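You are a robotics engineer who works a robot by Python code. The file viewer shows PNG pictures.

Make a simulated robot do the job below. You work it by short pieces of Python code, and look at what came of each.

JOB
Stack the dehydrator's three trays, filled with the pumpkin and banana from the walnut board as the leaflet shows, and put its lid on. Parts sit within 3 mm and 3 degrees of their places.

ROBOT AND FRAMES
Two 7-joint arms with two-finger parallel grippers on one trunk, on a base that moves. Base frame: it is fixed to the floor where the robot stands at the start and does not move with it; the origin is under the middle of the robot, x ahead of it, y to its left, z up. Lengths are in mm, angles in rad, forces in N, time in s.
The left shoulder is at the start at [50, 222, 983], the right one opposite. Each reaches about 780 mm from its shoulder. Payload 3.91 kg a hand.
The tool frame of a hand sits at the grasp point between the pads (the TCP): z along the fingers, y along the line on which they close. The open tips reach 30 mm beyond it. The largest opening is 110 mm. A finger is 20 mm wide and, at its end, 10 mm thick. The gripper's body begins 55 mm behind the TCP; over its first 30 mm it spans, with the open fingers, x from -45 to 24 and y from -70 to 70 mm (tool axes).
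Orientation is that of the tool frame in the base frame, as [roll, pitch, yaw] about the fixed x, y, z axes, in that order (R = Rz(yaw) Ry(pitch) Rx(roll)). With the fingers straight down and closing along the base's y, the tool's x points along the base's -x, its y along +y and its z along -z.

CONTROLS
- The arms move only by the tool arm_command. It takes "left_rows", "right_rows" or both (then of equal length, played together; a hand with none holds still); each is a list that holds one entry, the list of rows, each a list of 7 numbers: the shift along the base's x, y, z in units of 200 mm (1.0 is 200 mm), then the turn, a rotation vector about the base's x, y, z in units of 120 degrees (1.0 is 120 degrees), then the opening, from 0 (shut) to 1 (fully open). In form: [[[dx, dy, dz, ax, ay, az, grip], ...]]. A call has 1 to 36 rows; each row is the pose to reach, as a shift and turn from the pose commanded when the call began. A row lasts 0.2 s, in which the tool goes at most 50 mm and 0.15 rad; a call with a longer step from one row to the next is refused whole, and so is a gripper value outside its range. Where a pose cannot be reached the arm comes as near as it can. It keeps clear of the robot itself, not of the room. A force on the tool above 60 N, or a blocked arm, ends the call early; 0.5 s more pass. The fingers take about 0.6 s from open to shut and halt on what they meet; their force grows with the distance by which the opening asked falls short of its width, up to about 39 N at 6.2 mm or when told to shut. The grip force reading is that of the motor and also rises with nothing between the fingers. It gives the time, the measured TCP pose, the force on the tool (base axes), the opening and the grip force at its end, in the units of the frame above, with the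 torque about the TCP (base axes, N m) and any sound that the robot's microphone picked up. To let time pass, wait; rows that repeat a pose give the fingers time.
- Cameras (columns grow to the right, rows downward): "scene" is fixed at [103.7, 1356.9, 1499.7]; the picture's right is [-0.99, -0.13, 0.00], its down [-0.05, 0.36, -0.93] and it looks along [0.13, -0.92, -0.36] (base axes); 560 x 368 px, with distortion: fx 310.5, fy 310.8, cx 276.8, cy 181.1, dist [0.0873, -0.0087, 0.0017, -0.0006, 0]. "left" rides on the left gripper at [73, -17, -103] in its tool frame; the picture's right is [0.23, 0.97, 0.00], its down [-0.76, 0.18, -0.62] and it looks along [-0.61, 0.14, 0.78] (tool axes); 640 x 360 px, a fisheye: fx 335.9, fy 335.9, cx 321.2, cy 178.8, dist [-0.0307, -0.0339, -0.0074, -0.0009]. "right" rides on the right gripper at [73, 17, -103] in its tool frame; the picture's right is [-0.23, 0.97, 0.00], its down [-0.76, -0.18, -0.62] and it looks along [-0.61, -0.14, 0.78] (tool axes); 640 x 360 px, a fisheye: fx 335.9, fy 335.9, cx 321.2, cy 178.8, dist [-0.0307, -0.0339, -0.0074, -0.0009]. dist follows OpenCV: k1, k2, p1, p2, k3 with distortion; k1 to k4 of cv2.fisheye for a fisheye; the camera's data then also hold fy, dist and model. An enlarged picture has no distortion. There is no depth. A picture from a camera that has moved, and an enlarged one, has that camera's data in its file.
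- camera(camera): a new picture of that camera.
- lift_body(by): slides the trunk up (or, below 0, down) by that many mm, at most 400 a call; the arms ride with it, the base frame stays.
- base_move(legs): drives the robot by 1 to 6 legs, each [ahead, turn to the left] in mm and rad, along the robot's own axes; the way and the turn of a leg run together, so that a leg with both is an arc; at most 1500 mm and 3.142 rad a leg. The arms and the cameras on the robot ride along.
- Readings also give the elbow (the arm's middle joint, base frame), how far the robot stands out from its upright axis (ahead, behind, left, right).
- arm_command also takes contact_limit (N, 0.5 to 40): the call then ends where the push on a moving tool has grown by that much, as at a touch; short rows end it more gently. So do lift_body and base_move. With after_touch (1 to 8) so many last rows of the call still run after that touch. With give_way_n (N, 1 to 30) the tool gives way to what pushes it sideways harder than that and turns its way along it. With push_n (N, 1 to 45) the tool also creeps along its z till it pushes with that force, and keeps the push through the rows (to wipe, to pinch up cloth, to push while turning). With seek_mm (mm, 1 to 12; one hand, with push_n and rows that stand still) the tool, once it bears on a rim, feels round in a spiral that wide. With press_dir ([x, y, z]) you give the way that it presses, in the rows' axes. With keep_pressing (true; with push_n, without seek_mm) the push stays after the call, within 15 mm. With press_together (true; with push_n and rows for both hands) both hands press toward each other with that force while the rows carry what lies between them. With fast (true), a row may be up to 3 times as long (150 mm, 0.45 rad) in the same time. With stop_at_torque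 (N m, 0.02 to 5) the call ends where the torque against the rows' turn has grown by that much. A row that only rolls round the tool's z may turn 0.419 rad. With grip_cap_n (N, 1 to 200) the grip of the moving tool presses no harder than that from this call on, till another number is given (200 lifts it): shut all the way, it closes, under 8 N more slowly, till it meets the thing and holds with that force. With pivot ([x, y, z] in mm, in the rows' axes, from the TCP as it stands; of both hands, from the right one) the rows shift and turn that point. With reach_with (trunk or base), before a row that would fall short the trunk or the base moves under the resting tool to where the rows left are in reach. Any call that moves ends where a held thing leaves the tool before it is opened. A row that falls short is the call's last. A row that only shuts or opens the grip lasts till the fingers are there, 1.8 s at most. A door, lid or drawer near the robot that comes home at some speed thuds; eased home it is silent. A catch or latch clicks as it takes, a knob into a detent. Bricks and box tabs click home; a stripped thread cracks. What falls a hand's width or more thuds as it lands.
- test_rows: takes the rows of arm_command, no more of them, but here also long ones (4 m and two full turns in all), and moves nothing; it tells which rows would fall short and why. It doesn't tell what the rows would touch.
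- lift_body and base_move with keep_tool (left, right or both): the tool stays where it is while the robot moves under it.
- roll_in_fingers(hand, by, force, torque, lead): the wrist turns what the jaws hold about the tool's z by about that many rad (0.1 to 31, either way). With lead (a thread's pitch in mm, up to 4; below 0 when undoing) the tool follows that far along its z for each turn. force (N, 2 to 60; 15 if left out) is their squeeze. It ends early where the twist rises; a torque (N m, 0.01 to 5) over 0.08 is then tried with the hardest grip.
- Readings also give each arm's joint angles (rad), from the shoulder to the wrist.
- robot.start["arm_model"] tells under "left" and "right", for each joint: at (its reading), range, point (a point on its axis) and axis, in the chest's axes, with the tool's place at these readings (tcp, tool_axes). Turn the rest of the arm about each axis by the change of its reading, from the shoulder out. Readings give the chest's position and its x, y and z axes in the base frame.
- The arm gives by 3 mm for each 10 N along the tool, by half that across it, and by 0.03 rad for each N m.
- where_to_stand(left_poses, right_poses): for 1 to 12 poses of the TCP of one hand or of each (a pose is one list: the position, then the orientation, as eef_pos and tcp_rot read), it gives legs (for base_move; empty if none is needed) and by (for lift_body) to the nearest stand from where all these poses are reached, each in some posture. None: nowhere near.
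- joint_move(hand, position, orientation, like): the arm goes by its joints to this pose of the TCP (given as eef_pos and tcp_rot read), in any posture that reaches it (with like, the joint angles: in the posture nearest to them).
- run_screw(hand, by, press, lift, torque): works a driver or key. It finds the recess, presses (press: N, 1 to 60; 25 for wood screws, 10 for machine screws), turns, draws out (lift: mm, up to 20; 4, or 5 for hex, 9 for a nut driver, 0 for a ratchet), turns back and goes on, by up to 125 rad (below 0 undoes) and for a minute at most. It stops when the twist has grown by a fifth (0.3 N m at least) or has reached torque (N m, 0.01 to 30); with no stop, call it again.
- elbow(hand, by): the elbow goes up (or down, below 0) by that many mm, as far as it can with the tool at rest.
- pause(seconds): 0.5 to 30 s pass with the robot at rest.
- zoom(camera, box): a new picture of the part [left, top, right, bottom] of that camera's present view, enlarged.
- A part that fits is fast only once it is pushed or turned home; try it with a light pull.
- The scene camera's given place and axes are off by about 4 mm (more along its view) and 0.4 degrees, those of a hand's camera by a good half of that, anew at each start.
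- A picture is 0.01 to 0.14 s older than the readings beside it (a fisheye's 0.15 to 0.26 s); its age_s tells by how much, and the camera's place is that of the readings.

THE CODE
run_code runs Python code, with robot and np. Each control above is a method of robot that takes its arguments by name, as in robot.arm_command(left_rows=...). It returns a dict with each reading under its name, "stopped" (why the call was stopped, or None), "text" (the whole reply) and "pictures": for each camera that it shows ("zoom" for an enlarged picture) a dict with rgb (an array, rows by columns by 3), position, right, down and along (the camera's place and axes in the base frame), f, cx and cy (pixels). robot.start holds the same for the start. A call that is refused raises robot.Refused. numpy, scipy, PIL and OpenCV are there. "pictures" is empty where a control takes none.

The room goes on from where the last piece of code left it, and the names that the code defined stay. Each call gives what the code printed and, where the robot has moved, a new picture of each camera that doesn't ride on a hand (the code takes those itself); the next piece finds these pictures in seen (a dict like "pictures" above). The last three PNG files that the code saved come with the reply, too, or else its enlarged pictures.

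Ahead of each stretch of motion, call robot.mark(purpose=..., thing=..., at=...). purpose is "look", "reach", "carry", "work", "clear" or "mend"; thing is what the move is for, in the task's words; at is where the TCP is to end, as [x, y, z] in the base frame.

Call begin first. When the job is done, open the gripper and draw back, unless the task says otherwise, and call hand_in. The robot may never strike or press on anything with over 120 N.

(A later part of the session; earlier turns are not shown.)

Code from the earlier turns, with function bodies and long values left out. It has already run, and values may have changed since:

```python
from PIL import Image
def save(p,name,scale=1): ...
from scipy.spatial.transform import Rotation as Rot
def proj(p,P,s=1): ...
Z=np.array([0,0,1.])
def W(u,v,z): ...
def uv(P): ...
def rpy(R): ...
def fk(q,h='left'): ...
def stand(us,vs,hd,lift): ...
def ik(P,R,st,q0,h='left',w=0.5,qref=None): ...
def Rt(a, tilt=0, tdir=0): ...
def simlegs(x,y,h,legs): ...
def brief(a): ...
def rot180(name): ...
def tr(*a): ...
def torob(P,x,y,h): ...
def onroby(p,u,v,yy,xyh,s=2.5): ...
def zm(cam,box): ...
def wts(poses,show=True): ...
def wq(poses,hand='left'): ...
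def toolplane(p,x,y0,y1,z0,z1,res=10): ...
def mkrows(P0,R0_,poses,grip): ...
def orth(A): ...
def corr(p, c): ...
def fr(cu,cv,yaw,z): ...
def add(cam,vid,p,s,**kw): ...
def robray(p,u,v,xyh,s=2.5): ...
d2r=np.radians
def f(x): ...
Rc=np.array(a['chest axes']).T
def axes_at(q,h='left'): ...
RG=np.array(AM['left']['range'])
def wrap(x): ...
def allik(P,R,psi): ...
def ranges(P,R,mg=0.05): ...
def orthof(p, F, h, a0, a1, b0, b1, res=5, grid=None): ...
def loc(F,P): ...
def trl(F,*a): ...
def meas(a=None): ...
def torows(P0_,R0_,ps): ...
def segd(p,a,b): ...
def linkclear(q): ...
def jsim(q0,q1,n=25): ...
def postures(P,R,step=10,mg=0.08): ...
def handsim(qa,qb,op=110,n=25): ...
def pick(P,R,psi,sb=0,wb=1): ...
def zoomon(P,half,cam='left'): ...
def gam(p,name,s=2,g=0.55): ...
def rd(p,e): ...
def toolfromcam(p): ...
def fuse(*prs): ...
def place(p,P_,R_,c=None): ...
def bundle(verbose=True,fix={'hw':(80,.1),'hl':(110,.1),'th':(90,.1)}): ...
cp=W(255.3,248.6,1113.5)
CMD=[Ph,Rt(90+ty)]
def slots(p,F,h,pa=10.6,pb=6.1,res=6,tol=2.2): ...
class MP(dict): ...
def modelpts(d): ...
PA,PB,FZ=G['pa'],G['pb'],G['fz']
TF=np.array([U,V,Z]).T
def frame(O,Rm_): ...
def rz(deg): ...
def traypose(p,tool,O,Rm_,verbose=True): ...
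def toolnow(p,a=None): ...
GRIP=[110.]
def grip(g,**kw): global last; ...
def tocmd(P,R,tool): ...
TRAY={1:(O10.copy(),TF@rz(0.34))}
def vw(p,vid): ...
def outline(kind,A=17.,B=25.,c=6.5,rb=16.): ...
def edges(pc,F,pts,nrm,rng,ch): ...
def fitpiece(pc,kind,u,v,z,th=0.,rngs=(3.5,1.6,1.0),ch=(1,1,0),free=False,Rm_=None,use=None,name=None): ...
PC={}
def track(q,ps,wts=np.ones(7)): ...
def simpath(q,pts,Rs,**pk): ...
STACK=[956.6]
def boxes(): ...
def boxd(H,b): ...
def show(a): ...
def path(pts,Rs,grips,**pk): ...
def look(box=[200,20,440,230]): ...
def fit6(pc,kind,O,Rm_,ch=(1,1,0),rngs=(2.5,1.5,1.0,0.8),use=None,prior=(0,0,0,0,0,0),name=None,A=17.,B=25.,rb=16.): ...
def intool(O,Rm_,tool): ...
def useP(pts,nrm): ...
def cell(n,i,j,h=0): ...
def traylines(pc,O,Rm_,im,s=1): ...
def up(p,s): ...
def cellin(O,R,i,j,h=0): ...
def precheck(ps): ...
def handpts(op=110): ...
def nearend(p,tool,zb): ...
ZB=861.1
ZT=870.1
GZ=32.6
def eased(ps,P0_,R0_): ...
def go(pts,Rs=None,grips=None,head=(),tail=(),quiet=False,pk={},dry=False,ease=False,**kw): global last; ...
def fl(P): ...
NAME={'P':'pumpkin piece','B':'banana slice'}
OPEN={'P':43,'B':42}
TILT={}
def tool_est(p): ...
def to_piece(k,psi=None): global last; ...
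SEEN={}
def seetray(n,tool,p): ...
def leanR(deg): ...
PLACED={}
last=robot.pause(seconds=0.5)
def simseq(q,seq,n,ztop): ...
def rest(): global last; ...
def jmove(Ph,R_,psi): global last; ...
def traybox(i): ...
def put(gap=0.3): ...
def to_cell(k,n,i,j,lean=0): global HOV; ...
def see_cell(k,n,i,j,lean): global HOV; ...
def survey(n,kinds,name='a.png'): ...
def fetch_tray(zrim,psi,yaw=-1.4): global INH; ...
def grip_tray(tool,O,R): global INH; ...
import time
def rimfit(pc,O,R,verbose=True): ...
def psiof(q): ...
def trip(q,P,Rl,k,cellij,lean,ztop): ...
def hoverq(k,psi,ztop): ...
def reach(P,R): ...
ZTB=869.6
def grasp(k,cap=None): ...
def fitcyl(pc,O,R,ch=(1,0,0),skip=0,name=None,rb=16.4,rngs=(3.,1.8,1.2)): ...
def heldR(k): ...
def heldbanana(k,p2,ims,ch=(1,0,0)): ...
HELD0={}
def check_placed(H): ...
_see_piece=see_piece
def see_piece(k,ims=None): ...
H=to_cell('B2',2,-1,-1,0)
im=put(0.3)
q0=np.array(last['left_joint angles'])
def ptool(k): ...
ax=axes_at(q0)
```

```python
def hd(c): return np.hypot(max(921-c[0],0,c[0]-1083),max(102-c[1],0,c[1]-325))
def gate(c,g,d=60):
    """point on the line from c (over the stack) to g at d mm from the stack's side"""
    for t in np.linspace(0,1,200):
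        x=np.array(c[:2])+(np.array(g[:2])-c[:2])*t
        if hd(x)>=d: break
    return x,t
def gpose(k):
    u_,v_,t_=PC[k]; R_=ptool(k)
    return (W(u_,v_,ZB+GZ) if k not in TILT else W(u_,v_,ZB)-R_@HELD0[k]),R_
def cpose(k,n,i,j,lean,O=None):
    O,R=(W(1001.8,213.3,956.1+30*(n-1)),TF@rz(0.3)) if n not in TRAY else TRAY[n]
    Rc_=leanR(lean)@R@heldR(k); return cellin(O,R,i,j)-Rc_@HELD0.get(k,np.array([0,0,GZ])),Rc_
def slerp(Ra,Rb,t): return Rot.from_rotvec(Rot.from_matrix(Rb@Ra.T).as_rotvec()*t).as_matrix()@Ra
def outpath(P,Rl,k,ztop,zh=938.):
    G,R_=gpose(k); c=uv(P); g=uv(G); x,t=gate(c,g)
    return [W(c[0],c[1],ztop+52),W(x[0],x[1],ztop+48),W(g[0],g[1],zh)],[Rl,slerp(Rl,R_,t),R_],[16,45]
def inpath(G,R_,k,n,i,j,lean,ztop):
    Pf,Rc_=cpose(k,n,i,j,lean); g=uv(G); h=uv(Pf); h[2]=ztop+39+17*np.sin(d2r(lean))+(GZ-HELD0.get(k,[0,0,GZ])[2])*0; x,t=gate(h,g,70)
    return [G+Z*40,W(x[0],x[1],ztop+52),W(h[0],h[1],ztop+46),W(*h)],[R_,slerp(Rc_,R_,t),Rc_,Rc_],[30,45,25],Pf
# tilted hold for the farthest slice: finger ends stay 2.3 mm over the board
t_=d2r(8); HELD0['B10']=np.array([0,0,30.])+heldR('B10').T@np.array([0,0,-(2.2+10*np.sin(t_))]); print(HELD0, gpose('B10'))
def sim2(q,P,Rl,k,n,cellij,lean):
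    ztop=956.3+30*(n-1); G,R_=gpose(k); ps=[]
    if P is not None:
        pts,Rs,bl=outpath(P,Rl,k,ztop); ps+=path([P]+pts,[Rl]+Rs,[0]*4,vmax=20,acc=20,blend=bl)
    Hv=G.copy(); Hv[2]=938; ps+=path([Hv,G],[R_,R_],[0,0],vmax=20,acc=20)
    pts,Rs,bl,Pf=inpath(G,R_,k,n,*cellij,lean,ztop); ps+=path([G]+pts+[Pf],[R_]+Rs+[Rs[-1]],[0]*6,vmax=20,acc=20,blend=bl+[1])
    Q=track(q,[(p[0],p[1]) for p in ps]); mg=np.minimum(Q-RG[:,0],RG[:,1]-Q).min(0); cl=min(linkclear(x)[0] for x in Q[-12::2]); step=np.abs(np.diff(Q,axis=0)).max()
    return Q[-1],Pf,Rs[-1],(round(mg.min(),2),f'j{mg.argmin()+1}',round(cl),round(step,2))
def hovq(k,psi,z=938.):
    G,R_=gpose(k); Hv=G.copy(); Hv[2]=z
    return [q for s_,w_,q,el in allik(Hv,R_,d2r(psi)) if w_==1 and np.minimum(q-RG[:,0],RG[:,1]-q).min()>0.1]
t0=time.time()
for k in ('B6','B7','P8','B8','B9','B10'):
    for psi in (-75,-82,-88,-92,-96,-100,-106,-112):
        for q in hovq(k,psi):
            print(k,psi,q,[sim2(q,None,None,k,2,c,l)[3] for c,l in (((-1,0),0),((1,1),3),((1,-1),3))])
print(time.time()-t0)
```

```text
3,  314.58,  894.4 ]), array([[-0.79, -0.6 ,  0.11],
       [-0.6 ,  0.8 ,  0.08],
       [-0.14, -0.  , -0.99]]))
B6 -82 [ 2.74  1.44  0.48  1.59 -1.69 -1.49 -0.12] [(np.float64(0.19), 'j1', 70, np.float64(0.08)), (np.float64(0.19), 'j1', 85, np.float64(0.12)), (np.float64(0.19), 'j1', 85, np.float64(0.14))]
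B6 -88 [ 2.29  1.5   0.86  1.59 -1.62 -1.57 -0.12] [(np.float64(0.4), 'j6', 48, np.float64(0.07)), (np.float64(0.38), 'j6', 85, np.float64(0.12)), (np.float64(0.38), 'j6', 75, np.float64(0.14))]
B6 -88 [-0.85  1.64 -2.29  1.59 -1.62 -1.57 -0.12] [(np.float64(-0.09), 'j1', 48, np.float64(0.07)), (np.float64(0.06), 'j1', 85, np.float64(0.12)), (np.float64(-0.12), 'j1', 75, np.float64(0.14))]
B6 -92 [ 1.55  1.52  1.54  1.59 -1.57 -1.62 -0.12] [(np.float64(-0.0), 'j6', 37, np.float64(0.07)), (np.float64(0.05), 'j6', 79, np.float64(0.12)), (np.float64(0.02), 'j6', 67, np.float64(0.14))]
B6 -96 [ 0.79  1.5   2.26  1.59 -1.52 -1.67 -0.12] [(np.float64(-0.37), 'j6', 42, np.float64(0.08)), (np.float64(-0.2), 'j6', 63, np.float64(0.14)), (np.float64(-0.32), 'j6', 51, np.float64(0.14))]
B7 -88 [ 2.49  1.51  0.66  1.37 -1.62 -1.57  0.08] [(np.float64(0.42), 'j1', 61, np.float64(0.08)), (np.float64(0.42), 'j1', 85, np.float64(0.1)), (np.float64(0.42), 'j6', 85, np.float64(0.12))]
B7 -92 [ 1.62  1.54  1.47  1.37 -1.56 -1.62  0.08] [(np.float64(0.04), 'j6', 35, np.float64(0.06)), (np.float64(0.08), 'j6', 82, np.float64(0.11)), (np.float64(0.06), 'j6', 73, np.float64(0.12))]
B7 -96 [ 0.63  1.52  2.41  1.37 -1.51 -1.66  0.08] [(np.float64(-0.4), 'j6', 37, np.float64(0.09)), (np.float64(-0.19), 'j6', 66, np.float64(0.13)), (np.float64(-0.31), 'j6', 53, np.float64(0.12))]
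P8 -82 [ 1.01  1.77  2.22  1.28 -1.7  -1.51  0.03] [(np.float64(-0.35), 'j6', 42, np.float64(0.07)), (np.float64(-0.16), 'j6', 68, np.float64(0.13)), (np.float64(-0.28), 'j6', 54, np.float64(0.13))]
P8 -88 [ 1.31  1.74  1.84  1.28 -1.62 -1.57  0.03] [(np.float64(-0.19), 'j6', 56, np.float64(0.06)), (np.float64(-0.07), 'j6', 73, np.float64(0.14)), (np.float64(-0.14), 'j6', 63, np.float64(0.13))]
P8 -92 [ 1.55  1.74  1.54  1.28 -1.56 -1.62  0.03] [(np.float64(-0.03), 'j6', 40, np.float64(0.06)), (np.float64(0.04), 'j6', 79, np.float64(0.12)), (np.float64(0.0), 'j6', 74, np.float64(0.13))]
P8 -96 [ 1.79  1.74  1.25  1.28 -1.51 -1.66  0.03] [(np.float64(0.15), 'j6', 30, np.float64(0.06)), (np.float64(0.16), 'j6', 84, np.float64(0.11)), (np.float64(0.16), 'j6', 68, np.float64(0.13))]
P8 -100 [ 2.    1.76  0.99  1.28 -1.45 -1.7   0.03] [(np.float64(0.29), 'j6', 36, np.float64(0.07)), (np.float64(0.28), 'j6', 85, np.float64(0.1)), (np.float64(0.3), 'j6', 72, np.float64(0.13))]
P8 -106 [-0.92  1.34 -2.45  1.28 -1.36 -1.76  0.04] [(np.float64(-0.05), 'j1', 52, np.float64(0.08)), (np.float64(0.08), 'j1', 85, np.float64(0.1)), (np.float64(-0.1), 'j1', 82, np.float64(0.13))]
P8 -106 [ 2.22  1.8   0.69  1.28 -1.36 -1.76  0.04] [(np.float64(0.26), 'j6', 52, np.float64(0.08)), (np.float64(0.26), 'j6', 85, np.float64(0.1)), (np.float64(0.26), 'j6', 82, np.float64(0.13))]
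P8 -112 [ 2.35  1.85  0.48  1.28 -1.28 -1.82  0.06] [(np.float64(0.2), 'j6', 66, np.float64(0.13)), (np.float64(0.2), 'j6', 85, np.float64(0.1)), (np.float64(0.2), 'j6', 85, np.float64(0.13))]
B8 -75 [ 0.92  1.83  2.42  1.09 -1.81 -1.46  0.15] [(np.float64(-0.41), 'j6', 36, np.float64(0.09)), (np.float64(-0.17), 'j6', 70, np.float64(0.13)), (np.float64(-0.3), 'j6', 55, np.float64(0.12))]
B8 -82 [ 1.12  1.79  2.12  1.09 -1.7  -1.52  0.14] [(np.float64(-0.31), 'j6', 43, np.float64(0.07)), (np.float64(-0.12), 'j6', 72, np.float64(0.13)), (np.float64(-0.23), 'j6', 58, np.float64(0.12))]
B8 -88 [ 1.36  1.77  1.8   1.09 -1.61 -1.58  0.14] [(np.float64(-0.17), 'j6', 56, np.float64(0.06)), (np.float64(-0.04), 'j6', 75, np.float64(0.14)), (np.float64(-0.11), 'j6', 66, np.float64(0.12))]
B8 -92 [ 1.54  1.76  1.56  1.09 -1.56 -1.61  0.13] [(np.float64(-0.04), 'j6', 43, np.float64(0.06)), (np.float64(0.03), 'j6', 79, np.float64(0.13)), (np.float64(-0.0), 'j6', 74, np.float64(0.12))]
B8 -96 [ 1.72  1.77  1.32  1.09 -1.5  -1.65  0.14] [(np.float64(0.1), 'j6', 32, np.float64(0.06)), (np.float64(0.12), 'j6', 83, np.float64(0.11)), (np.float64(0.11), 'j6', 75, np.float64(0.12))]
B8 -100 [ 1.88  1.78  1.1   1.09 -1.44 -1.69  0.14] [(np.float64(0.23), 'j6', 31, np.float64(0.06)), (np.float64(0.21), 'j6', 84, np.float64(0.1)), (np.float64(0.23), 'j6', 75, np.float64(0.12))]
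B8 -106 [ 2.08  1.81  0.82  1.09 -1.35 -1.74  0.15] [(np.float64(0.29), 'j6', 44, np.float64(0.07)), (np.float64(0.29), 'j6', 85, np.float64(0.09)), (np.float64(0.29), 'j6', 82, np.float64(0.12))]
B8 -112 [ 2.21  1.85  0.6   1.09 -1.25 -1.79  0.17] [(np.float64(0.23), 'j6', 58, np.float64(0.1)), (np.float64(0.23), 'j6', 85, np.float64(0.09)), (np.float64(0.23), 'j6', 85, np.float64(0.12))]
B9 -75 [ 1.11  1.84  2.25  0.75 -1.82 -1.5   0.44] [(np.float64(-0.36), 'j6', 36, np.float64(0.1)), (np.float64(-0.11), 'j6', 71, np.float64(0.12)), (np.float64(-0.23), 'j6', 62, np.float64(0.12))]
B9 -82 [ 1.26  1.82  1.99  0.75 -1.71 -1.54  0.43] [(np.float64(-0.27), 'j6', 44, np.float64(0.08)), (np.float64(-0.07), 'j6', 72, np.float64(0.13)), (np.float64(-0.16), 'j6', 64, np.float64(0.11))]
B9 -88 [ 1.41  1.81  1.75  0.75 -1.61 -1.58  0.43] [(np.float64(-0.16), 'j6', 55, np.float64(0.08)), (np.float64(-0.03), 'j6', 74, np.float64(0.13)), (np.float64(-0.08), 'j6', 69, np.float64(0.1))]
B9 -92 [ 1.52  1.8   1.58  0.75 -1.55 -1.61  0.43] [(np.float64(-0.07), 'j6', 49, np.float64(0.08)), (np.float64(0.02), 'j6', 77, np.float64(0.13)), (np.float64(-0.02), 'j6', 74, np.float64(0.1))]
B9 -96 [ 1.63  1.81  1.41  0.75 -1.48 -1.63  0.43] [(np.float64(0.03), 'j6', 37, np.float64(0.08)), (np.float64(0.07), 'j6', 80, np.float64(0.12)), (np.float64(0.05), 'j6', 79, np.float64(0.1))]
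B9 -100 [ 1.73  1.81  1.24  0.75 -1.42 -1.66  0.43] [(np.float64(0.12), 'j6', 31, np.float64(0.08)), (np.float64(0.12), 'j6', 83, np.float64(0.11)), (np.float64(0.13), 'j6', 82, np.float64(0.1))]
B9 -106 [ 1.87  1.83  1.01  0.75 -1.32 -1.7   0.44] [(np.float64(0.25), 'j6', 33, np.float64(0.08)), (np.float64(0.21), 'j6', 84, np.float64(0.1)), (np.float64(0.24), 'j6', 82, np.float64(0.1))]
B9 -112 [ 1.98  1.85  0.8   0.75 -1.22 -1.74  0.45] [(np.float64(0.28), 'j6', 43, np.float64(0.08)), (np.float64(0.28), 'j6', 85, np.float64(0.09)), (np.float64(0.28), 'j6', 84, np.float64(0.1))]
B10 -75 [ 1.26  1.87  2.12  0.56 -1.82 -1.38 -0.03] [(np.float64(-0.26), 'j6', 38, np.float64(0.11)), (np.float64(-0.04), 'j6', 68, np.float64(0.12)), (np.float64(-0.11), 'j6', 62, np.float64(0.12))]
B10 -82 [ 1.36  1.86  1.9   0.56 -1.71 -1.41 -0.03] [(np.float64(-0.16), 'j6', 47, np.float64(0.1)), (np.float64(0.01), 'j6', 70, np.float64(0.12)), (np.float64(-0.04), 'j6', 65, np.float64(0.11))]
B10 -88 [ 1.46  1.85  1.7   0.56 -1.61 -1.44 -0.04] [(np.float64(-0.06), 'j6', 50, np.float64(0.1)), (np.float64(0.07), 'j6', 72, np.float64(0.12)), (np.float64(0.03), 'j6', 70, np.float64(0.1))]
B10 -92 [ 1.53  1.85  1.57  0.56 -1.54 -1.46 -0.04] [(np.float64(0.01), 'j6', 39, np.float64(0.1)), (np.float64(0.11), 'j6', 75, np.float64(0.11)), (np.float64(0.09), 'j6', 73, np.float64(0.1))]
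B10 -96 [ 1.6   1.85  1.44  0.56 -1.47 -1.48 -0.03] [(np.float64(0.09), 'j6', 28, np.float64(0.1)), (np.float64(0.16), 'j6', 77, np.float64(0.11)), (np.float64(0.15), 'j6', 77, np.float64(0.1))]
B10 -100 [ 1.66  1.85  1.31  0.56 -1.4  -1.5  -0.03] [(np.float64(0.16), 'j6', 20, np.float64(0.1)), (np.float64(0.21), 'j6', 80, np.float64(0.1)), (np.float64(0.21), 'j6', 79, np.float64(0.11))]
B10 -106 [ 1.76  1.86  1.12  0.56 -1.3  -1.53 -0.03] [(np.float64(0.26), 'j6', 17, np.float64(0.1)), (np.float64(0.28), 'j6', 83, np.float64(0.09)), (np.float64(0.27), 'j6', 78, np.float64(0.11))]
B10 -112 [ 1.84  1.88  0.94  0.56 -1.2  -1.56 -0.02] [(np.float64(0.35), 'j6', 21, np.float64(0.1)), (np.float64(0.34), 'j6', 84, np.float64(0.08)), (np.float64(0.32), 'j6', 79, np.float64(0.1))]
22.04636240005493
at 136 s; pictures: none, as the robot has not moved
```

```python
def score(inf): return min(inf[0],(inf[2]-15)/100,0.45-inf[3])
def beam(starts,pieces,cells,n,width=5,allow=lambda k,c:True):
    B=starts
    while True:
        new=[]
        for sc,q,P,Rl,seq in B:
            for k in pieces:
                if k in [s[0] for s in seq]: continue
                for c,l in cells:
                    if c in [s[1] for s in seq] or not allow(k,c): continue
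                    q2,P2,R2,inf=sim2(q,P,Rl,k,n,c,l); new.append((min(sc,score(inf))+0*score(inf),q2,P2,R2,seq+[(k,c,l,tuple(float(x) if not isinstance(x,str) else x for x in inf))]))
        if not new: return B
        new.sort(key=lambda x:-(x[0]+0.2*score(x[4][-1][3]))); B=new[:width]
cells2=[((1,-1),3),((1,0),3),((1,1),3),((-1,0),0),((-1,1),0)]
t0=time.time(); st=[]
for k,psi,c,l in (('B10',-112,(-1,1),0),('B9',-112,(1,-1),3),('B8',-106,(1,-1),3),('B8',-106,(-1,0),0),('B7',-88,(-1,0),0),('B6',-86,(-1,0),0)):
    q=[x for x in hovq(k,psi) if x[0]>0][0]; q2,P2,R2,inf=sim2(q,None,None,k,2,c,l); st.append((score(inf),q2,P2,R2,[(k,c,l,inf)])); print(k,psi,c,inf)
res=beam(st,['B6','B7','B8','B9','B10'],cells2,2,4,allow=lambda k,c:k!='B10' or c[0]<0)
for r in res: print(round(r[0],2),r[1]); [print('    ',s) for s in r[4]]
print(time.time()-t0)
```

```text
B10 -112 (-1, 1) (np.float64(0.38), 'j6', 53, np.float64(0.1))
B9 -112 (1, -1) (np.float64(0.28), 'j6', 84, np.float64(0.1))
B8 -106 (1, -1) (np.float64(0.29), 'j6', 82, np.float64(0.12))
B8 -106 (-1, 0) (np.float64(0.29), 'j6', 44, np.float64(0.07))
B7 -88 (-1, 0) (np.float64(0.42), 'j1', 61, np.float64(0.08))
B6 -86 (-1, 0) (np.float64(0.42), 'j1', 60, np.float64(0.08))
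0.26 [ 1.89  0.66  1.45  1.38 -1.83 -1.54  0.94]
     ('B10', (-1, 1), 0, (np.float64(0.38), 'j6', 53, np.float64(0.1)))
     ('B6', (1, 0), 3, (0.33, 'j6', 85.0, 0.12))
     ('B8', (1, 1), 3, (0.28, 'j6', 85.0, 0.1))
     ('B7', (1, -1), 3, (0.32, 'j6', 76.0, 0.12))
     ('B9', (-1, 0), 0, (0.26, 'j6', 47.0, 0.1))
0.26 [ 1.97  1.11  1.32  0.74 -1.75 -1.58  1.12]
     ('B10', (-1, 1), 0, (np.float64(0.38), 'j6', 53, np.float64(0.1)))
     ('B6', (1, 0), 3, (0.33, 'j6', 85.0, 0.12))
     ('B7', (1, -1), 3, (0.33, 'j6', 76.0, 0.12))
     ('B8', (-1, 0), 0, (0.27, 'j6', 42.0, 0.12))
     ('B9', (1, 1), 3, (0.26, 'j6', 85.0, 0.09))
0.25 [ 1.92  0.66  1.46  1.38 -1.86 -1.52  0.95]
     ('B10', (-1, 1), 0, (np.float64(0.38), 'j6', 53, np.float64(0.1)))
     ('B6', (1, 0), 3, (0.33, 'j6', 85.0, 0.12))
     ('B7', (1, -1), 3, (0.33, 'j6', 76.0, 0.12))
     ('B8', (1, 1), 3, (0.27, 'j6', 85.0, 0.12))
     ('B9', (-1, 0), 0, (0.25, 'j6', 50.0, 0.1))
0.24 [ 1.95  0.66  1.47  1.38 -1.89 -1.5   0.95]
     ('B10', (-1, 1), 0, (np.float64(0.38), 'j6', 53, np.float64(0.1)))
     ('B6', (1, 0), 3, (0.33, 'j6', 85.0, 0.12))
     ('B8', (1, -1), 3, (0.28, 'j6', 80.0, 0.12))
     ('B7', (1, 1), 3, (0.34, 'j6', 85.0, 0.13))
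     ('B9', (-1, 0), 0, (0.24, 'j6', 54.0, 0.11))
41.27703595161438
at 136 s; pictures: none, as the robot has not moved
```

```python
def to_piece(k,psi=None,zh=938.):
    global last
    G,R_=gpose(k); robot.mark(purpose='reach',thing=NAME[k[0]],at=fl(G)); o=OPEN[k[0]]
    pts,Rs,bl=outpath(CMD[0],CMD[1],k,STACK[0],zh)
    if psi is None:
        a=go(pts,Rs,[GRIP[0],o,o],pk=dict(blend=bl,vmax=44,acc=13),ease=True,grip_cap_n=5); assert not a['stopped']
    else:
        a=go(pts[:2],Rs[:2],[GRIP[0],o],pk=dict(blend=bl[:1],vmax=44,acc=13),grip_cap_n=5); assert not a['stopped']
        jm2(pts[2],R_,psi)
    return see_piece(k)
def jm2(Ph,R_,psi,qa=None,dry=False,op=43):
    global last
    q=[q for s_,w_,q,el in allik(Ph,R_,d2r(psi)) if w_==1 and q[0]>0.3 and np.minimum(q-RG[:,0],RG[:,1]-q).min()>0.05][0]
    qa=np.array(last['left_joint angles']) if qa is None else qa; r_,T_=jsim(qa,q); hs=handsim(qa,q,op); d=1e9
    for t in np.linspace(0,1,40):
        p_,Rr,_=fk(qa+(q-qa)*t); Hh=uv(cp+(p_+handpts(op)@Rr.T)@Rc.T); d=min(d,min(boxd(Hh,b) for b in boxes().values()))
    print('  ',q,r_,hs,'boxes',round(d))
    if dry: print(np.round(T_[::3])); return q
    assert r_['clear']>25 and d>10 and hs['leaf']>25 and hs['zmin']>886
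    a=robot.joint_move(hand='left',position=fl(Ph),orientation=rpy(R_),like=fl(q)); last=a; CMD[:]=[Ph,R_]; show(a); assert not a['stopped']
def grasp(k,cap=None):
    pu,pv,pt,tool,_=SEEN[k]; R_=Rt(90+pt) if k not in TILT else ptool(k); cap=cap or (4 if k[0]=='B' else 5)
    Pg,Rg=tocmd(W(pu,pv,ZB)-R_@HELD0.get(k,np.array([0,0,GZ])),R_,tool)
    a=go([Pg+Z*14,Pg],[Rg,Rg],[OPEN[k[0]]]*2,tail=[0],pk=dict(vmax=20 if CMD[0][2]<960 else 34,acc=10),grip_cap_n=cap)
    assert not a['stopped'] and 29<a['left_opening']<36, a['left_opening']
    return a['left_opening']
def to_cell(k,n,i,j,lean=0):
    pts,Rs,bl,Pf=inpath(CMD[0],CMD[1],k,n,i,j,lean,STACK[0]); robot.mark(purpose='carry',thing=NAME[k[0]],at=fl(Pf))
    a=go(pts,Rs,pk=dict(blend=bl,vmax=44,acc=12)); assert not a['stopped'] and a['left_opening']>29
    rest()
    return see_cell(k,n,i,j,lean)
def put(gap=0.3):
    H=HOV; k=H['k']; Rreal=leanR(H['lean'])@H['R']@heldR(k)
    Preal=cellin(H['O'],H['R'],H['i'],H['j'],gap+17*np.sin(d2r(H['lean'])))-Rreal@H['held']
    Pc,Rcm=tocmd(Preal,Rreal,H['tool']); w=last['left_opening']
    a=go([Pc+Z*26,Pc],[Rcm,Rcm],pk=dict(blend=4,vmax=12,acc=6)); assert not a['stopped'] and np.linalg.norm(a['left_ft_force'])<8
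    robot.mark(purpose='clear',thing=NAME[k[0]],at=fl(CMD[0]))
    grip(w+3.7)
    return check_placed(H)
pts,Rs,bl=outpath(CMD[0],CMD[1],'B10',STACK[0]); print([uv(p) for p in pts])
qg,inf=simpath(q0,[CMD[0]]+pts[:2],[CMD[1]]+Rs[:2],blend=16); print(qg,inf)
jm2(pts[2],Rs[2],-112,qa=qg,dry=True)
```

```text
[array([ 955.26,  140.7 , 1038.3 ]), array([ 943.89,  386.49, 1034.3 ]), array([932.64, 629.83, 938.  ])]
[ 2.59  0.84  1.17  1.31 -2.31 -1.28  0.48] {'margin': 'j1:0.38', 'clear': 71, 'elz': 1245, 'step': np.float64(0.05)}
   [ 1.84  1.88  0.94  0.56 -1.2  -1.56 -0.02] {'dev': 54, 'sink': 3, 'clear': 85, 'elmin': 1097, 'umax': 982} {'wall': 1042, 'leaf': 323, 'zmin': 904} boxes 46
[[ 944.  386. 1034.]
 [ 960.  406. 1013.]
 [ 973.  430.  993.]
 [ 980.  458.  974.]
 [ 982.  489.  959.]
 [ 979.  523.  946.]
 [ 969.  559.  938.]
 [ 954.  595.  935.]
 [ 933.  630.  938.]]
at 136 s; pictures: none, as the robot has not moved
```

```python
to_piece('B10',psi=-112)
Image.fromarray(SEEN['B10'][4]).resize((672,672)).save('a.png'); save(robot.camera(camera='left')['pictures']['left'],'b.png',1.5)
```

```text
rows 11 j1 margin 0.38 links 71 hand stack 68
t=138.8 stop=None tcp=[ 943.87  385.39 1035.3 ] yaw=72.55 lean=[2.04 3.5 ] F=[ 0.57  0.18 -0.1 ] open=42.4 gf=0.1 q=[ 2.59  0.84  1.16  1.31 -2.31 -1.28  0.47] el=[ 728.  180. 1273.] cz=1113.3
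   [ 1.84  1.88  0.94  0.56 -1.2  -1.56 -0.02] {'dev': 55, 'sink': 2, 'clear': 85, 'elmin': 1097, 'umax': 982} {'wall': 1042, 'leaf': 323, 'zmin': 904} boxes 46
t=141.4 stop=None tcp=[932.92 630.16 937.9 ] yaw=54.85 lean=[4.64 6.65] F=[0.38 0.12 0.1 ] open=42.4 gf=0.0 q=[ 1.89  1.89  0.84  0.56 -1.15 -1.57 -0.01] el=[ 739.  384. 1090.] cz=1112.8
  tool-cmd [ 0.18  0.2  -0.5 ]
  B10 at [934.41 632.28 861.6 ] r=16.36 n=72/72 rms=0.34
at 141 s; pictures: scene, a.png, b.png
```

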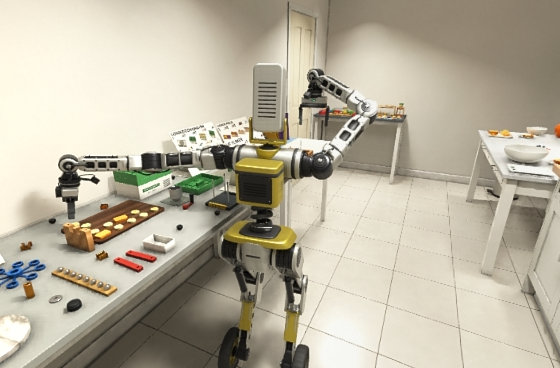

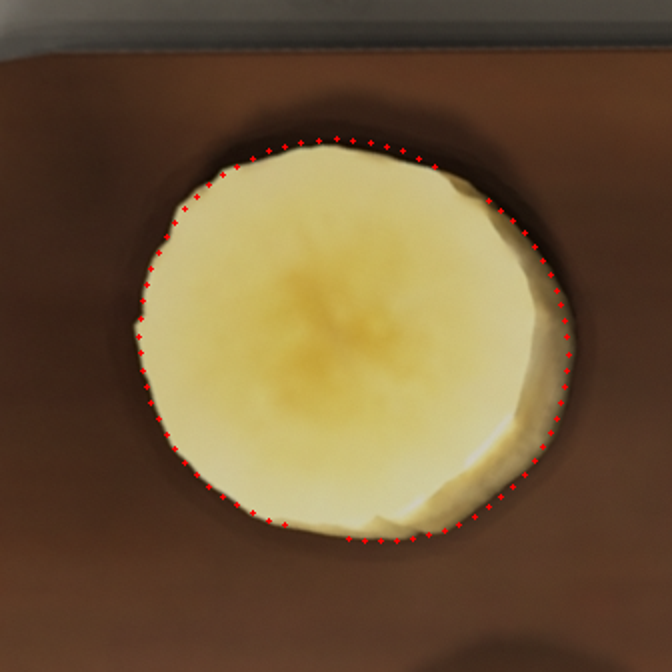

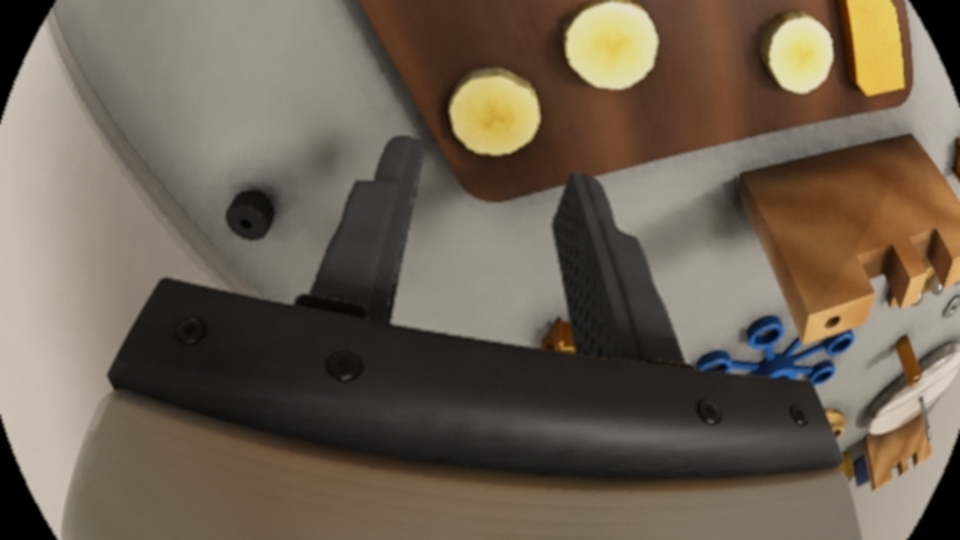

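```python
grasp('B10')
p2=zm('left',[260,70,400,190]); ims=[]; h_=heldbanana('B10',p2,ims,ch=(0,1,0))
print(sim2(np.array(last['left_joint angles']),None,None,'B10',2,(-1,1),0)[3])
H=to_cell('B10',2,-1,1,0)
Image.fromarray(np.concatenate([ims[0],H['im']],1)).resize((1344,672)).save('a.png'); Image.fromarray(traylines(place(H['p'],*H['tool']),H['O'],H['R'],up(H['p'],1.3),1.3)).save('b.png')
```

```text
rows 6 j6 margin 0.44 links 84 hand block 49
t=144.3 stop=None tcp=[931.16 627.8  894.7 ] yaw=55.08 lean=[4.6  6.75] F=[-0.21  0.98  0.2 ] open=32.4 gf=4.5 q=[ 2.05  1.88  0.82  0.58 -1.25 -1.47 -0.03] el=[ 742.  375. 1079.] cz=1112.8
  held [-0.39 -0.19 33.68] r=16.55 n=48/50 rms=0.37
(np.float64(0.42), 'j6', 57, np.float64(0.1))
  rows 15 j6 margin 0.43 links 64 hand block 51
t=147.7 stop=None tcp=[ 954.6   280.02 1025.5 ] yaw=90.08 lean=[-0.1   8.05] F=[-0.57  0.13 -0.3 ] open=32.4 gf=5.2 q=[ 1.82  0.77  1.28  1.34 -1.83 -1.63  0.83] el=[ 732.   80. 1169.] cz=1111.5
  tray n=121 rms=0.19px O=[1002.89  212.52  986.23] rot(deg u,v,z)=[-0.05  0.09  0.47]
  true-cmd [-0.91  0.7   0.02]
  held [-0.43 -0.19 33.69] r=16.61 n=48/50 rms=0.40
at 148 s; pictures: scene, a.png, b.png
```

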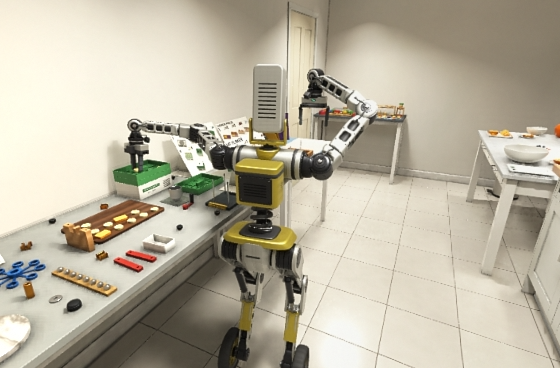

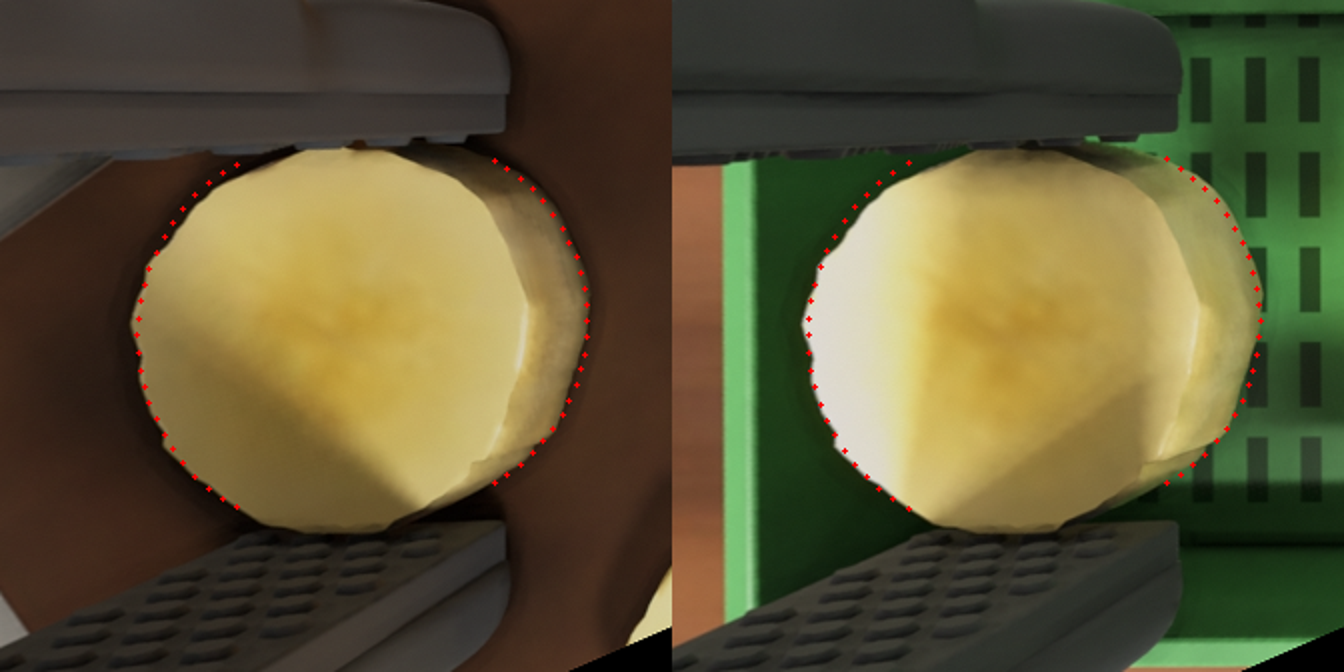

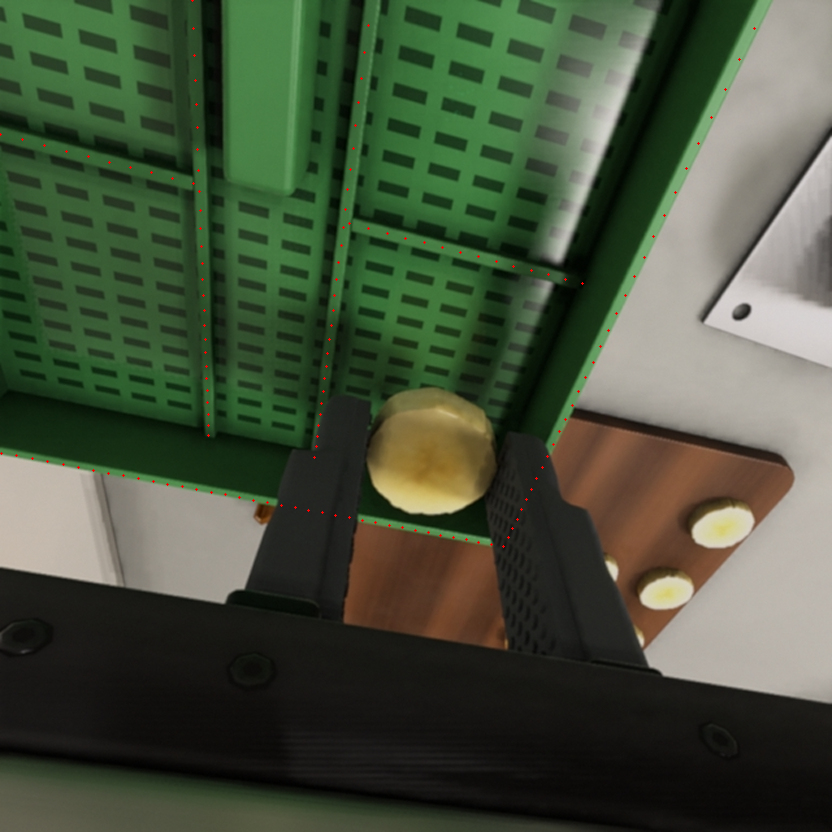

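```python
im=put(0.3); Image.fromarray(im).resize((672,672)).save('a.png')
def chk(seq,n):
    q=np.array(last['left_joint angles']); P,Rl=CMD
    for k,c,l in seq:
        q,P,Rl,inf=sim2(q,P,Rl,k,n,c,l); print('  ',k,c,q,[str(x) for x in inf])
chk([('B6',(1,0),3),('B8',(1,1),3),('B7',(1,-1),3),('B9',(-1,0),0)],2)
```

```text
rows 5 j6 margin 0.39 links 51 hand stack 59
t=149.5 stop=None tcp=[956.26 278.77 995.5 ] yaw=90.66 lean=[-0.18  8.05] F=[-0.78  1.12 -0.9 ] open=32.4 gf=4.9 q=[ 1.78  0.76  1.38  1.37 -1.82 -1.55  0.84] el=[ 732.   76. 1158.] cz=1111.7
t=150.1 stop=None tcp=[956.35 278.8  995.5 ] yaw=90.66 lean=[-0.18  8.05] F=[-0.15  0.48  0.2 ] open=36.1 gf=0.0 q=[ 1.78  0.76  1.38  1.37 -1.82 -1.55  0.84] el=[ 732.   76. 1158.] cz=1111.7
  tray n=93 rms=0.31px O=[1004.25  212.47  986.33] rot(deg u,v,z)=[-0.09  0.07  0.25]
  true-cmd [-1.5   0.72  0.07]
  B10 in tray 2 cell -1,1: error a=-0.00 b=0.11 turn=0.00 r=16.44 n=54/58 rms=0.45  tool above floor 33.71
   B6 (1, 0) [ 1.86  0.98  1.39  0.75 -1.71 -1.59  1.23] ['0.34', 'j6', '85', '0.12']
   B8 (1, 1) [ 1.96  1.11  1.31  0.74 -1.72 -1.59  1.11] ['0.27', 'j6', '85', '0.1']
   B7 (1, -1) [ 1.82  0.91  1.44  0.66 -1.71 -1.6   1.41] ['0.33', 'j6', '77', '0.12']
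   B9 (-1, 0) [ 1.9   0.66  1.45  1.38 -1.84 -1.53  0.94] ['0.26', 'j6', '48', '0.1']
at 150 s; pictures: scene, a.png
```

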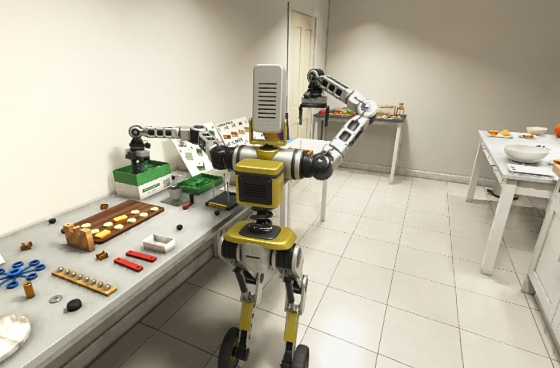

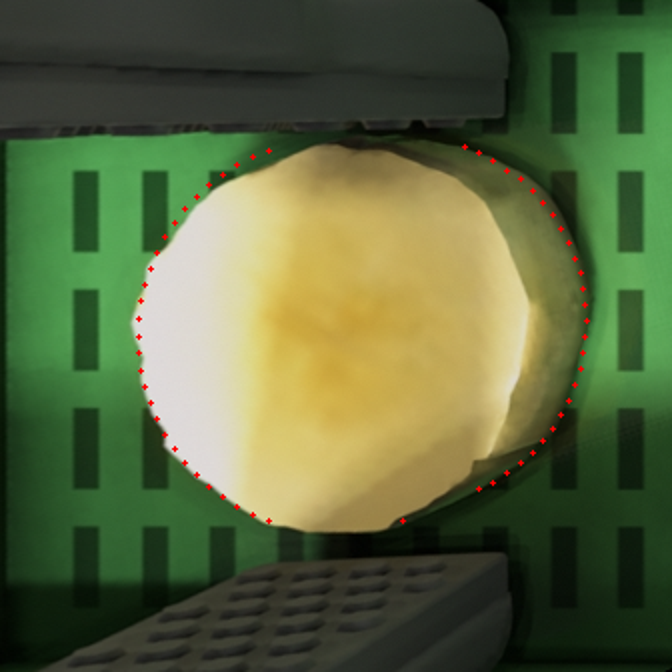

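```python
def cyc(k,n,c,lean,psi=None):
    to_piece(k,psi); i0=SEEN[k][4]; grasp(k); H=to_cell(k,n,*c,lean); return i0,H
def strip(ims,name='a.png'):
    Image.fromarray(np.concatenate([np.array(Image.fromarray(i).resize((int(i.shape[1]*420/i.shape[0]),420))) for i in ims],1)).save(name)
i0,H=cyc('B6',2,(1,0),3)
strip([i0,H['im']]); Image.fromarray(traylines(place(H['p'],*H['tool']),H['O'],H['R'],up(H['p'],1.2),1.2)).save('b.png')
```

```text
rows 15 j6 margin 0.37 links 52 hand stack 65
t=153.2 stop=None tcp=[761.69 574.02 937.7 ] yaw=90.03 lean=[0.15 0.29] F=[ 0.1   0.03 -0.2 ] open=42.2 gf=0.2 q=[ 2.08  1.51  1.05  1.59 -1.6  -1.58 -0.12] el=[ 776.  281. 1121.] cz=1113.6
  tool-cmd [ 0.01  0.68 -0.27]
  B6 at [760.31 572.31 861.6 ] r=16.21 n=71/72 rms=0.36
  rows 6 j6 margin 0.43 links 85 hand block 79
t=156.5 stop=None tcp=[759.69 570.76 895.5 ] yaw=89.97 lean=[-0.15 -0.23] F=[-0.79  0.17  0.4 ] open=32.2 gf=5.0 q=[ 2.14  1.51  1.13  1.59 -1.6  -1.45 -0.12] el=[ 774.  287. 1120.] cz=1113.6
  rows 16 j6 margin 0.32 links 85 hand wall 13
t=160.3 stop=None tcp=[1047.94  213.05 1026.3 ] yaw=90.26 lean=[3.07 0.07] F=[-0.19 -0.06 -0.5 ] open=32.2 gf=5.2 q=[ 1.94  1.    1.26  0.69 -1.69 -1.67  1.26] el=[ 762.  144. 1171.] cz=1113.7
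  tray n=186 rms=0.21px O=[1001.12  213.14  986.35] rot(deg u,v,z)=[-0.2   0.13  0.46]
  true-cmd [ 0.66 -0.53 -0.27]
  held [-0.9  -0.24 32.6 ] r=16.57 n=46/50 rms=0.42
at 161 s; pictures: scene, a.png, b.png
```

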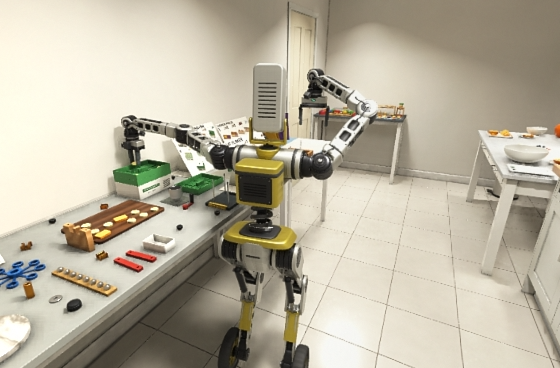

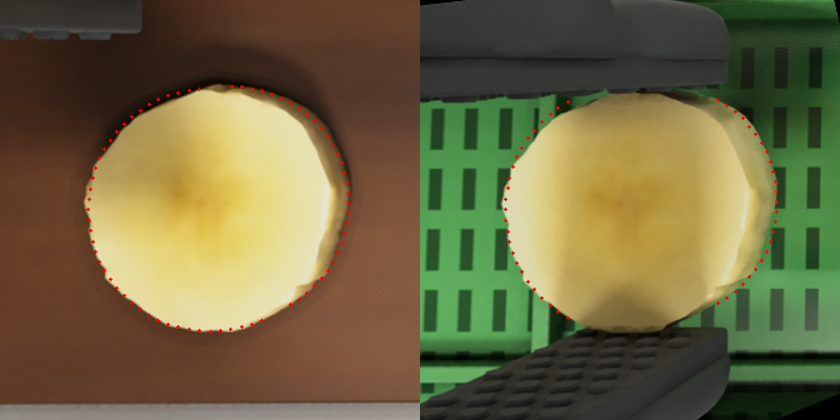

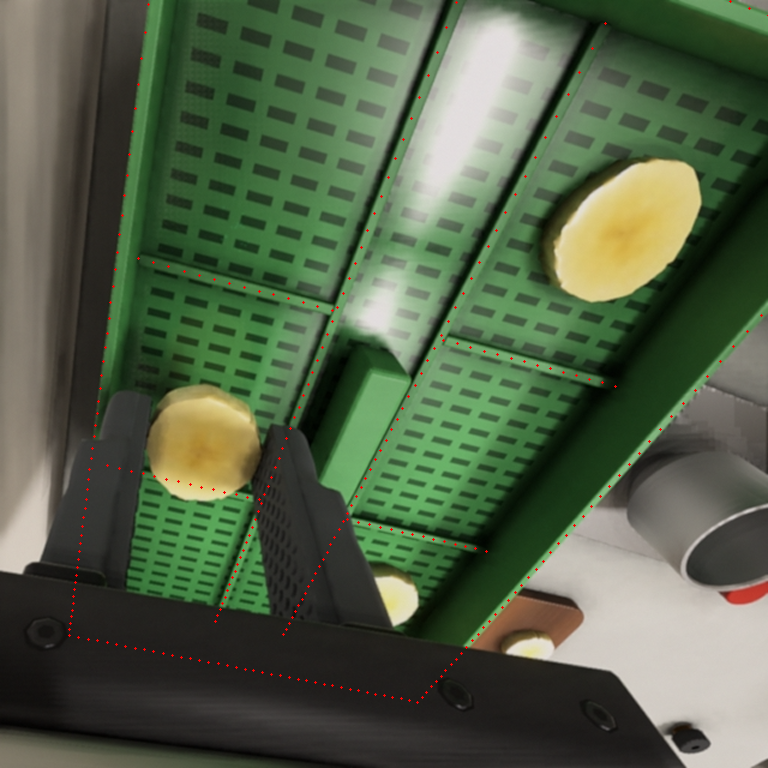

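```python
im=put(0.3)
e=PLACED['B6'][3]; assert np.abs(e[:2]).max()<1.6
chk([('B8',(1,1),3),('B7',(1,-1),3),('B9',(-1,0),0)],2)
i0,H=cyc('B8',2,(1,1),3)
strip([im,i0,H['im']]); Image.fromarray(traylines(place(H['p'],*H['tool']),H['O'],H['R'],up(H['p'],1.2),1.2)).save('b.png')
```

```text
rows 5 j6 margin 0.34 links 84 hand wall 13
t=162.0 stop=None tcp=[1046.45  212.78  994.7 ] yaw=90.94 lean=[ 2.73 -0.01] F=[ 0.84 -1.31 -0.2 ] open=32.2 gf=4.8 q=[ 1.84  0.99  1.37  0.74 -1.67 -1.62  1.24] el=[ 762.  136. 1156.] cz=1113.7
t=162.5 stop=None tcp=[1046.32  212.84  994.7 ] yaw=90.77 lean=[ 2.79 -0.48] F=[-0.03 -0.22  0.  ] open=36.2 gf=0.1 q=[ 1.84  0.99  1.37  0.75 -1.67 -1.61  1.24] el=[ 760.  135. 1154.] cz=1113.7
  tray n=149 rms=0.28px O=[1000.49  212.97  985.89] rot(deg u,v,z)=[-0.09  0.19  0.31]
  true-cmd [ 1.5   0.05 -0.37]
  B6 in tray 2 cell 1,0: error a=-0.01 b=0.90 turn=0.00 r=16.42 n=50/58 rms=0.48  tool above floor 33.69
   B8 (1, 1) [ 1.91  1.12  1.3   0.74 -1.67 -1.61  1.11] ['0.29', 'j6', '85', '0.1']
   B7 (1, -1) [ 1.79  0.91  1.41  0.66 -1.66 -1.62  1.4 ] ['0.3', 'j6', '75', '0.12']
   B9 (-1, 0) [ 1.85  0.67  1.43  1.38 -1.79 -1.58  0.93] ['0.27', 'j6', '42', '0.1']
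  rows 18 j6 margin 0.28 links 84 hand wall 13
t=166.3 stop=None tcp=[814.19 637.51 937.3 ] yaw=90.14 lean=[-0.03 -0.17] F=[ 0.58  0.82 -0.7 ] open=42.2 gf=0.0 q=[ 2.02  1.8   0.9   1.08 -1.37 -1.73  0.15] el=[ 754.  360. 1089.] cz=1111.1
  tool-cmd [ 0.55  0.06 -0.34]
  B8 at [812.85 636.63 861.6 ] r=16.19 n=70/72 rms=0.35
  rows 6 j6 margin 0.29 links 84 hand block 17
t=168.8 stop=None tcp=[810.92 636.57 901.1 ] yaw=89.85 lean=[-0.78  0.52] F=[ 1.07  2.23 13.8 ] open=26.0 gf=0.0 q=[ 2.12  1.8   0.92  1.08 -1.43 -1.61  0.15] el=[ 755.  354. 1082.] cz=1111.9
Traceback (most recent call last):
  File "code107", line 4, in <module>
    i0,H=cyc('B8',2,(1,1),3)
         ~~~^^^^^^^^^^^^^^^^
  File "code106", line 2, in cyc
    to_piece(k,psi); i0=SEEN[k][4]; grasp(k); H=to_cell(k,n,*c,lean); return i0,H
                                    ~~~~~^^^
  File "code102", line 25, in grasp
    assert not a['stopped'] and 29<a['left_opening']<36, a['left_opening']
           ^^^^^^^^^^^^^^^^^^^^^^^^^^^^^^^^^^^^^^^^^^^^
AssertionError: 26.0
at 169 s; pictures: scene, 383_zoom.png, 384_zoom.png, 388_zoom.png
```

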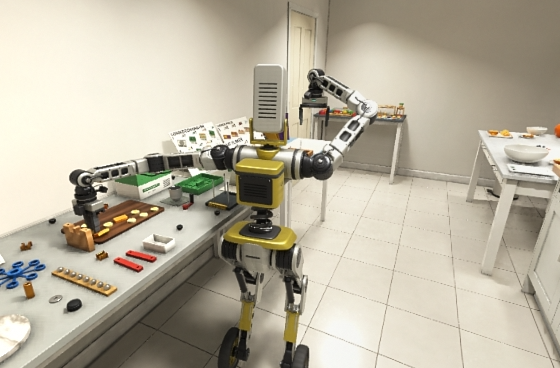

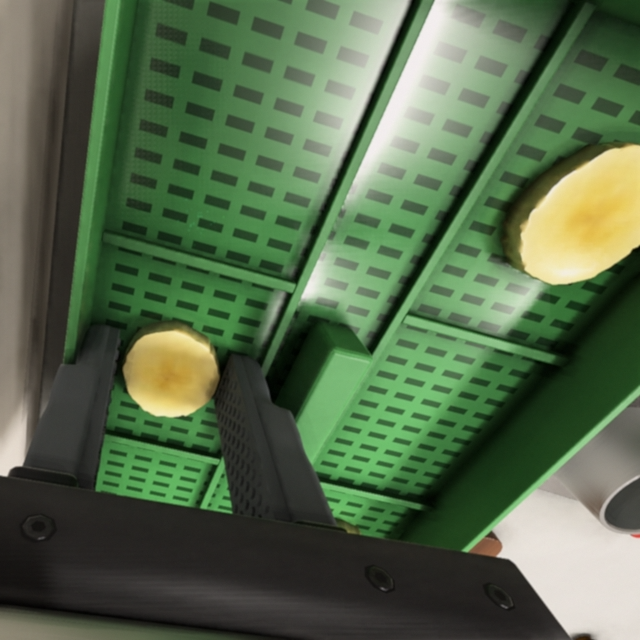

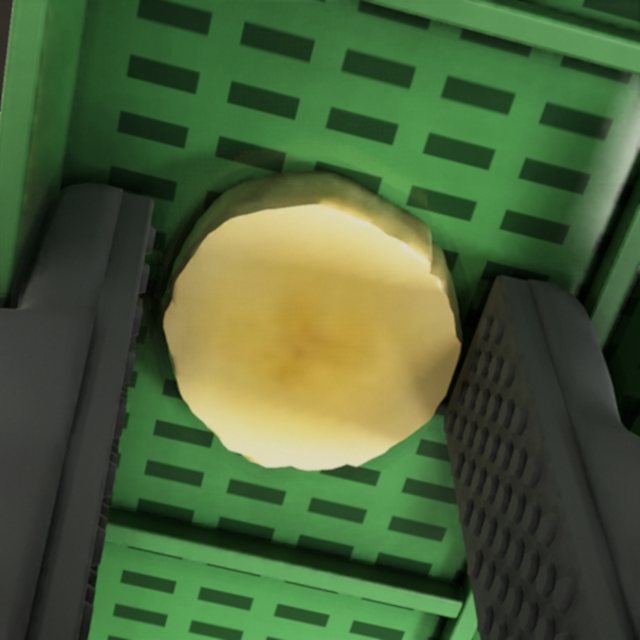

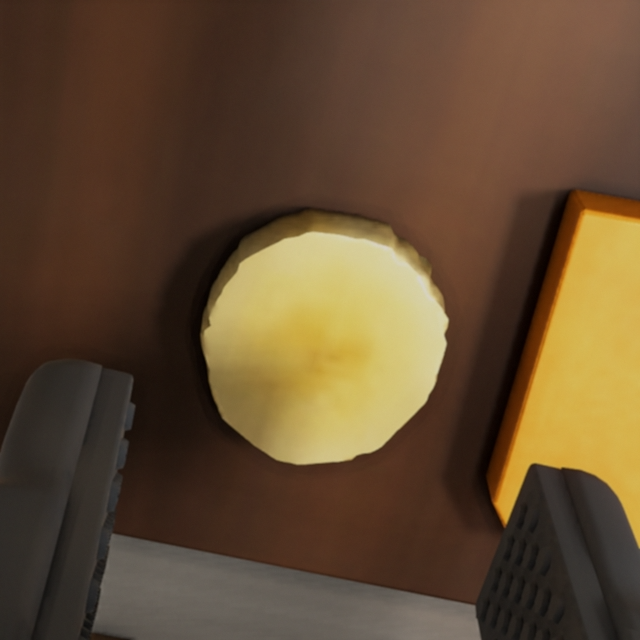

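```python
print(last['text'])
p2=zm('left',[240,40,440,200]); save(p2,'a.png',1.5)
pS_=robot.camera(camera='scene')['pictures']['scene']; c=proj(pS_,np.array([W(800,636,875)]))[0]; save(zm('scene',[c[0]-24,c[1]-18,c[0]+24,c[1]+14]),'b.png',2)
```

```text
t: 168.8
left_eef_pos: [966.7, 358.2, 901.1]
left_tcp_rot: [3.128, 0.009, -1.884]
left_ft_force: [1.7, 1.8, 13.8]
left_moment: [0.06, 0.3, 0.01]
left_opening: 26.0
left_finger_force: 0.0
left_joint angles: [2.117, 1.798, 0.92, 1.08, -1.428, -1.613, 0.147]
left_elbow: [827.5, 106.2, 1082.0]
right_eef_pos: [137.5, -130.7, 1255.5]
right_tcp_rot: [3.138, -0.002, 1.416]
right_ft_force: [-0.4, 0.2, -0.6]
right_moment: [0.0, -0.02, 0.0]
right_opening: 109.8
right_finger_force: 0.1
right_joint angles: [2.436, 0.585, -1.52, 1.609, -0.764, 2.014, -1.906]
right_elbow: [-78.7, -1.5, 1309.6]
left joints allow a turn about the tool's z of: [3.142, -2.793]
trunk travel left (down, up): [-355.0, 127.0]
robot x, y, heading: [318.6, 159.3, -1.725]
stands out: [359.0, 343.0, 671.0, 434.0]
chest position: [316.9, 159.3, 1111.9]
chest axes: [[-0.1531, -0.9882, -0.0005], [0.9882, -0.1531, 0.0014], [-0.0015, -0.0003, 1.0]]
stops so far: 1
at 172 s; pictures: a.png, b.png
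```

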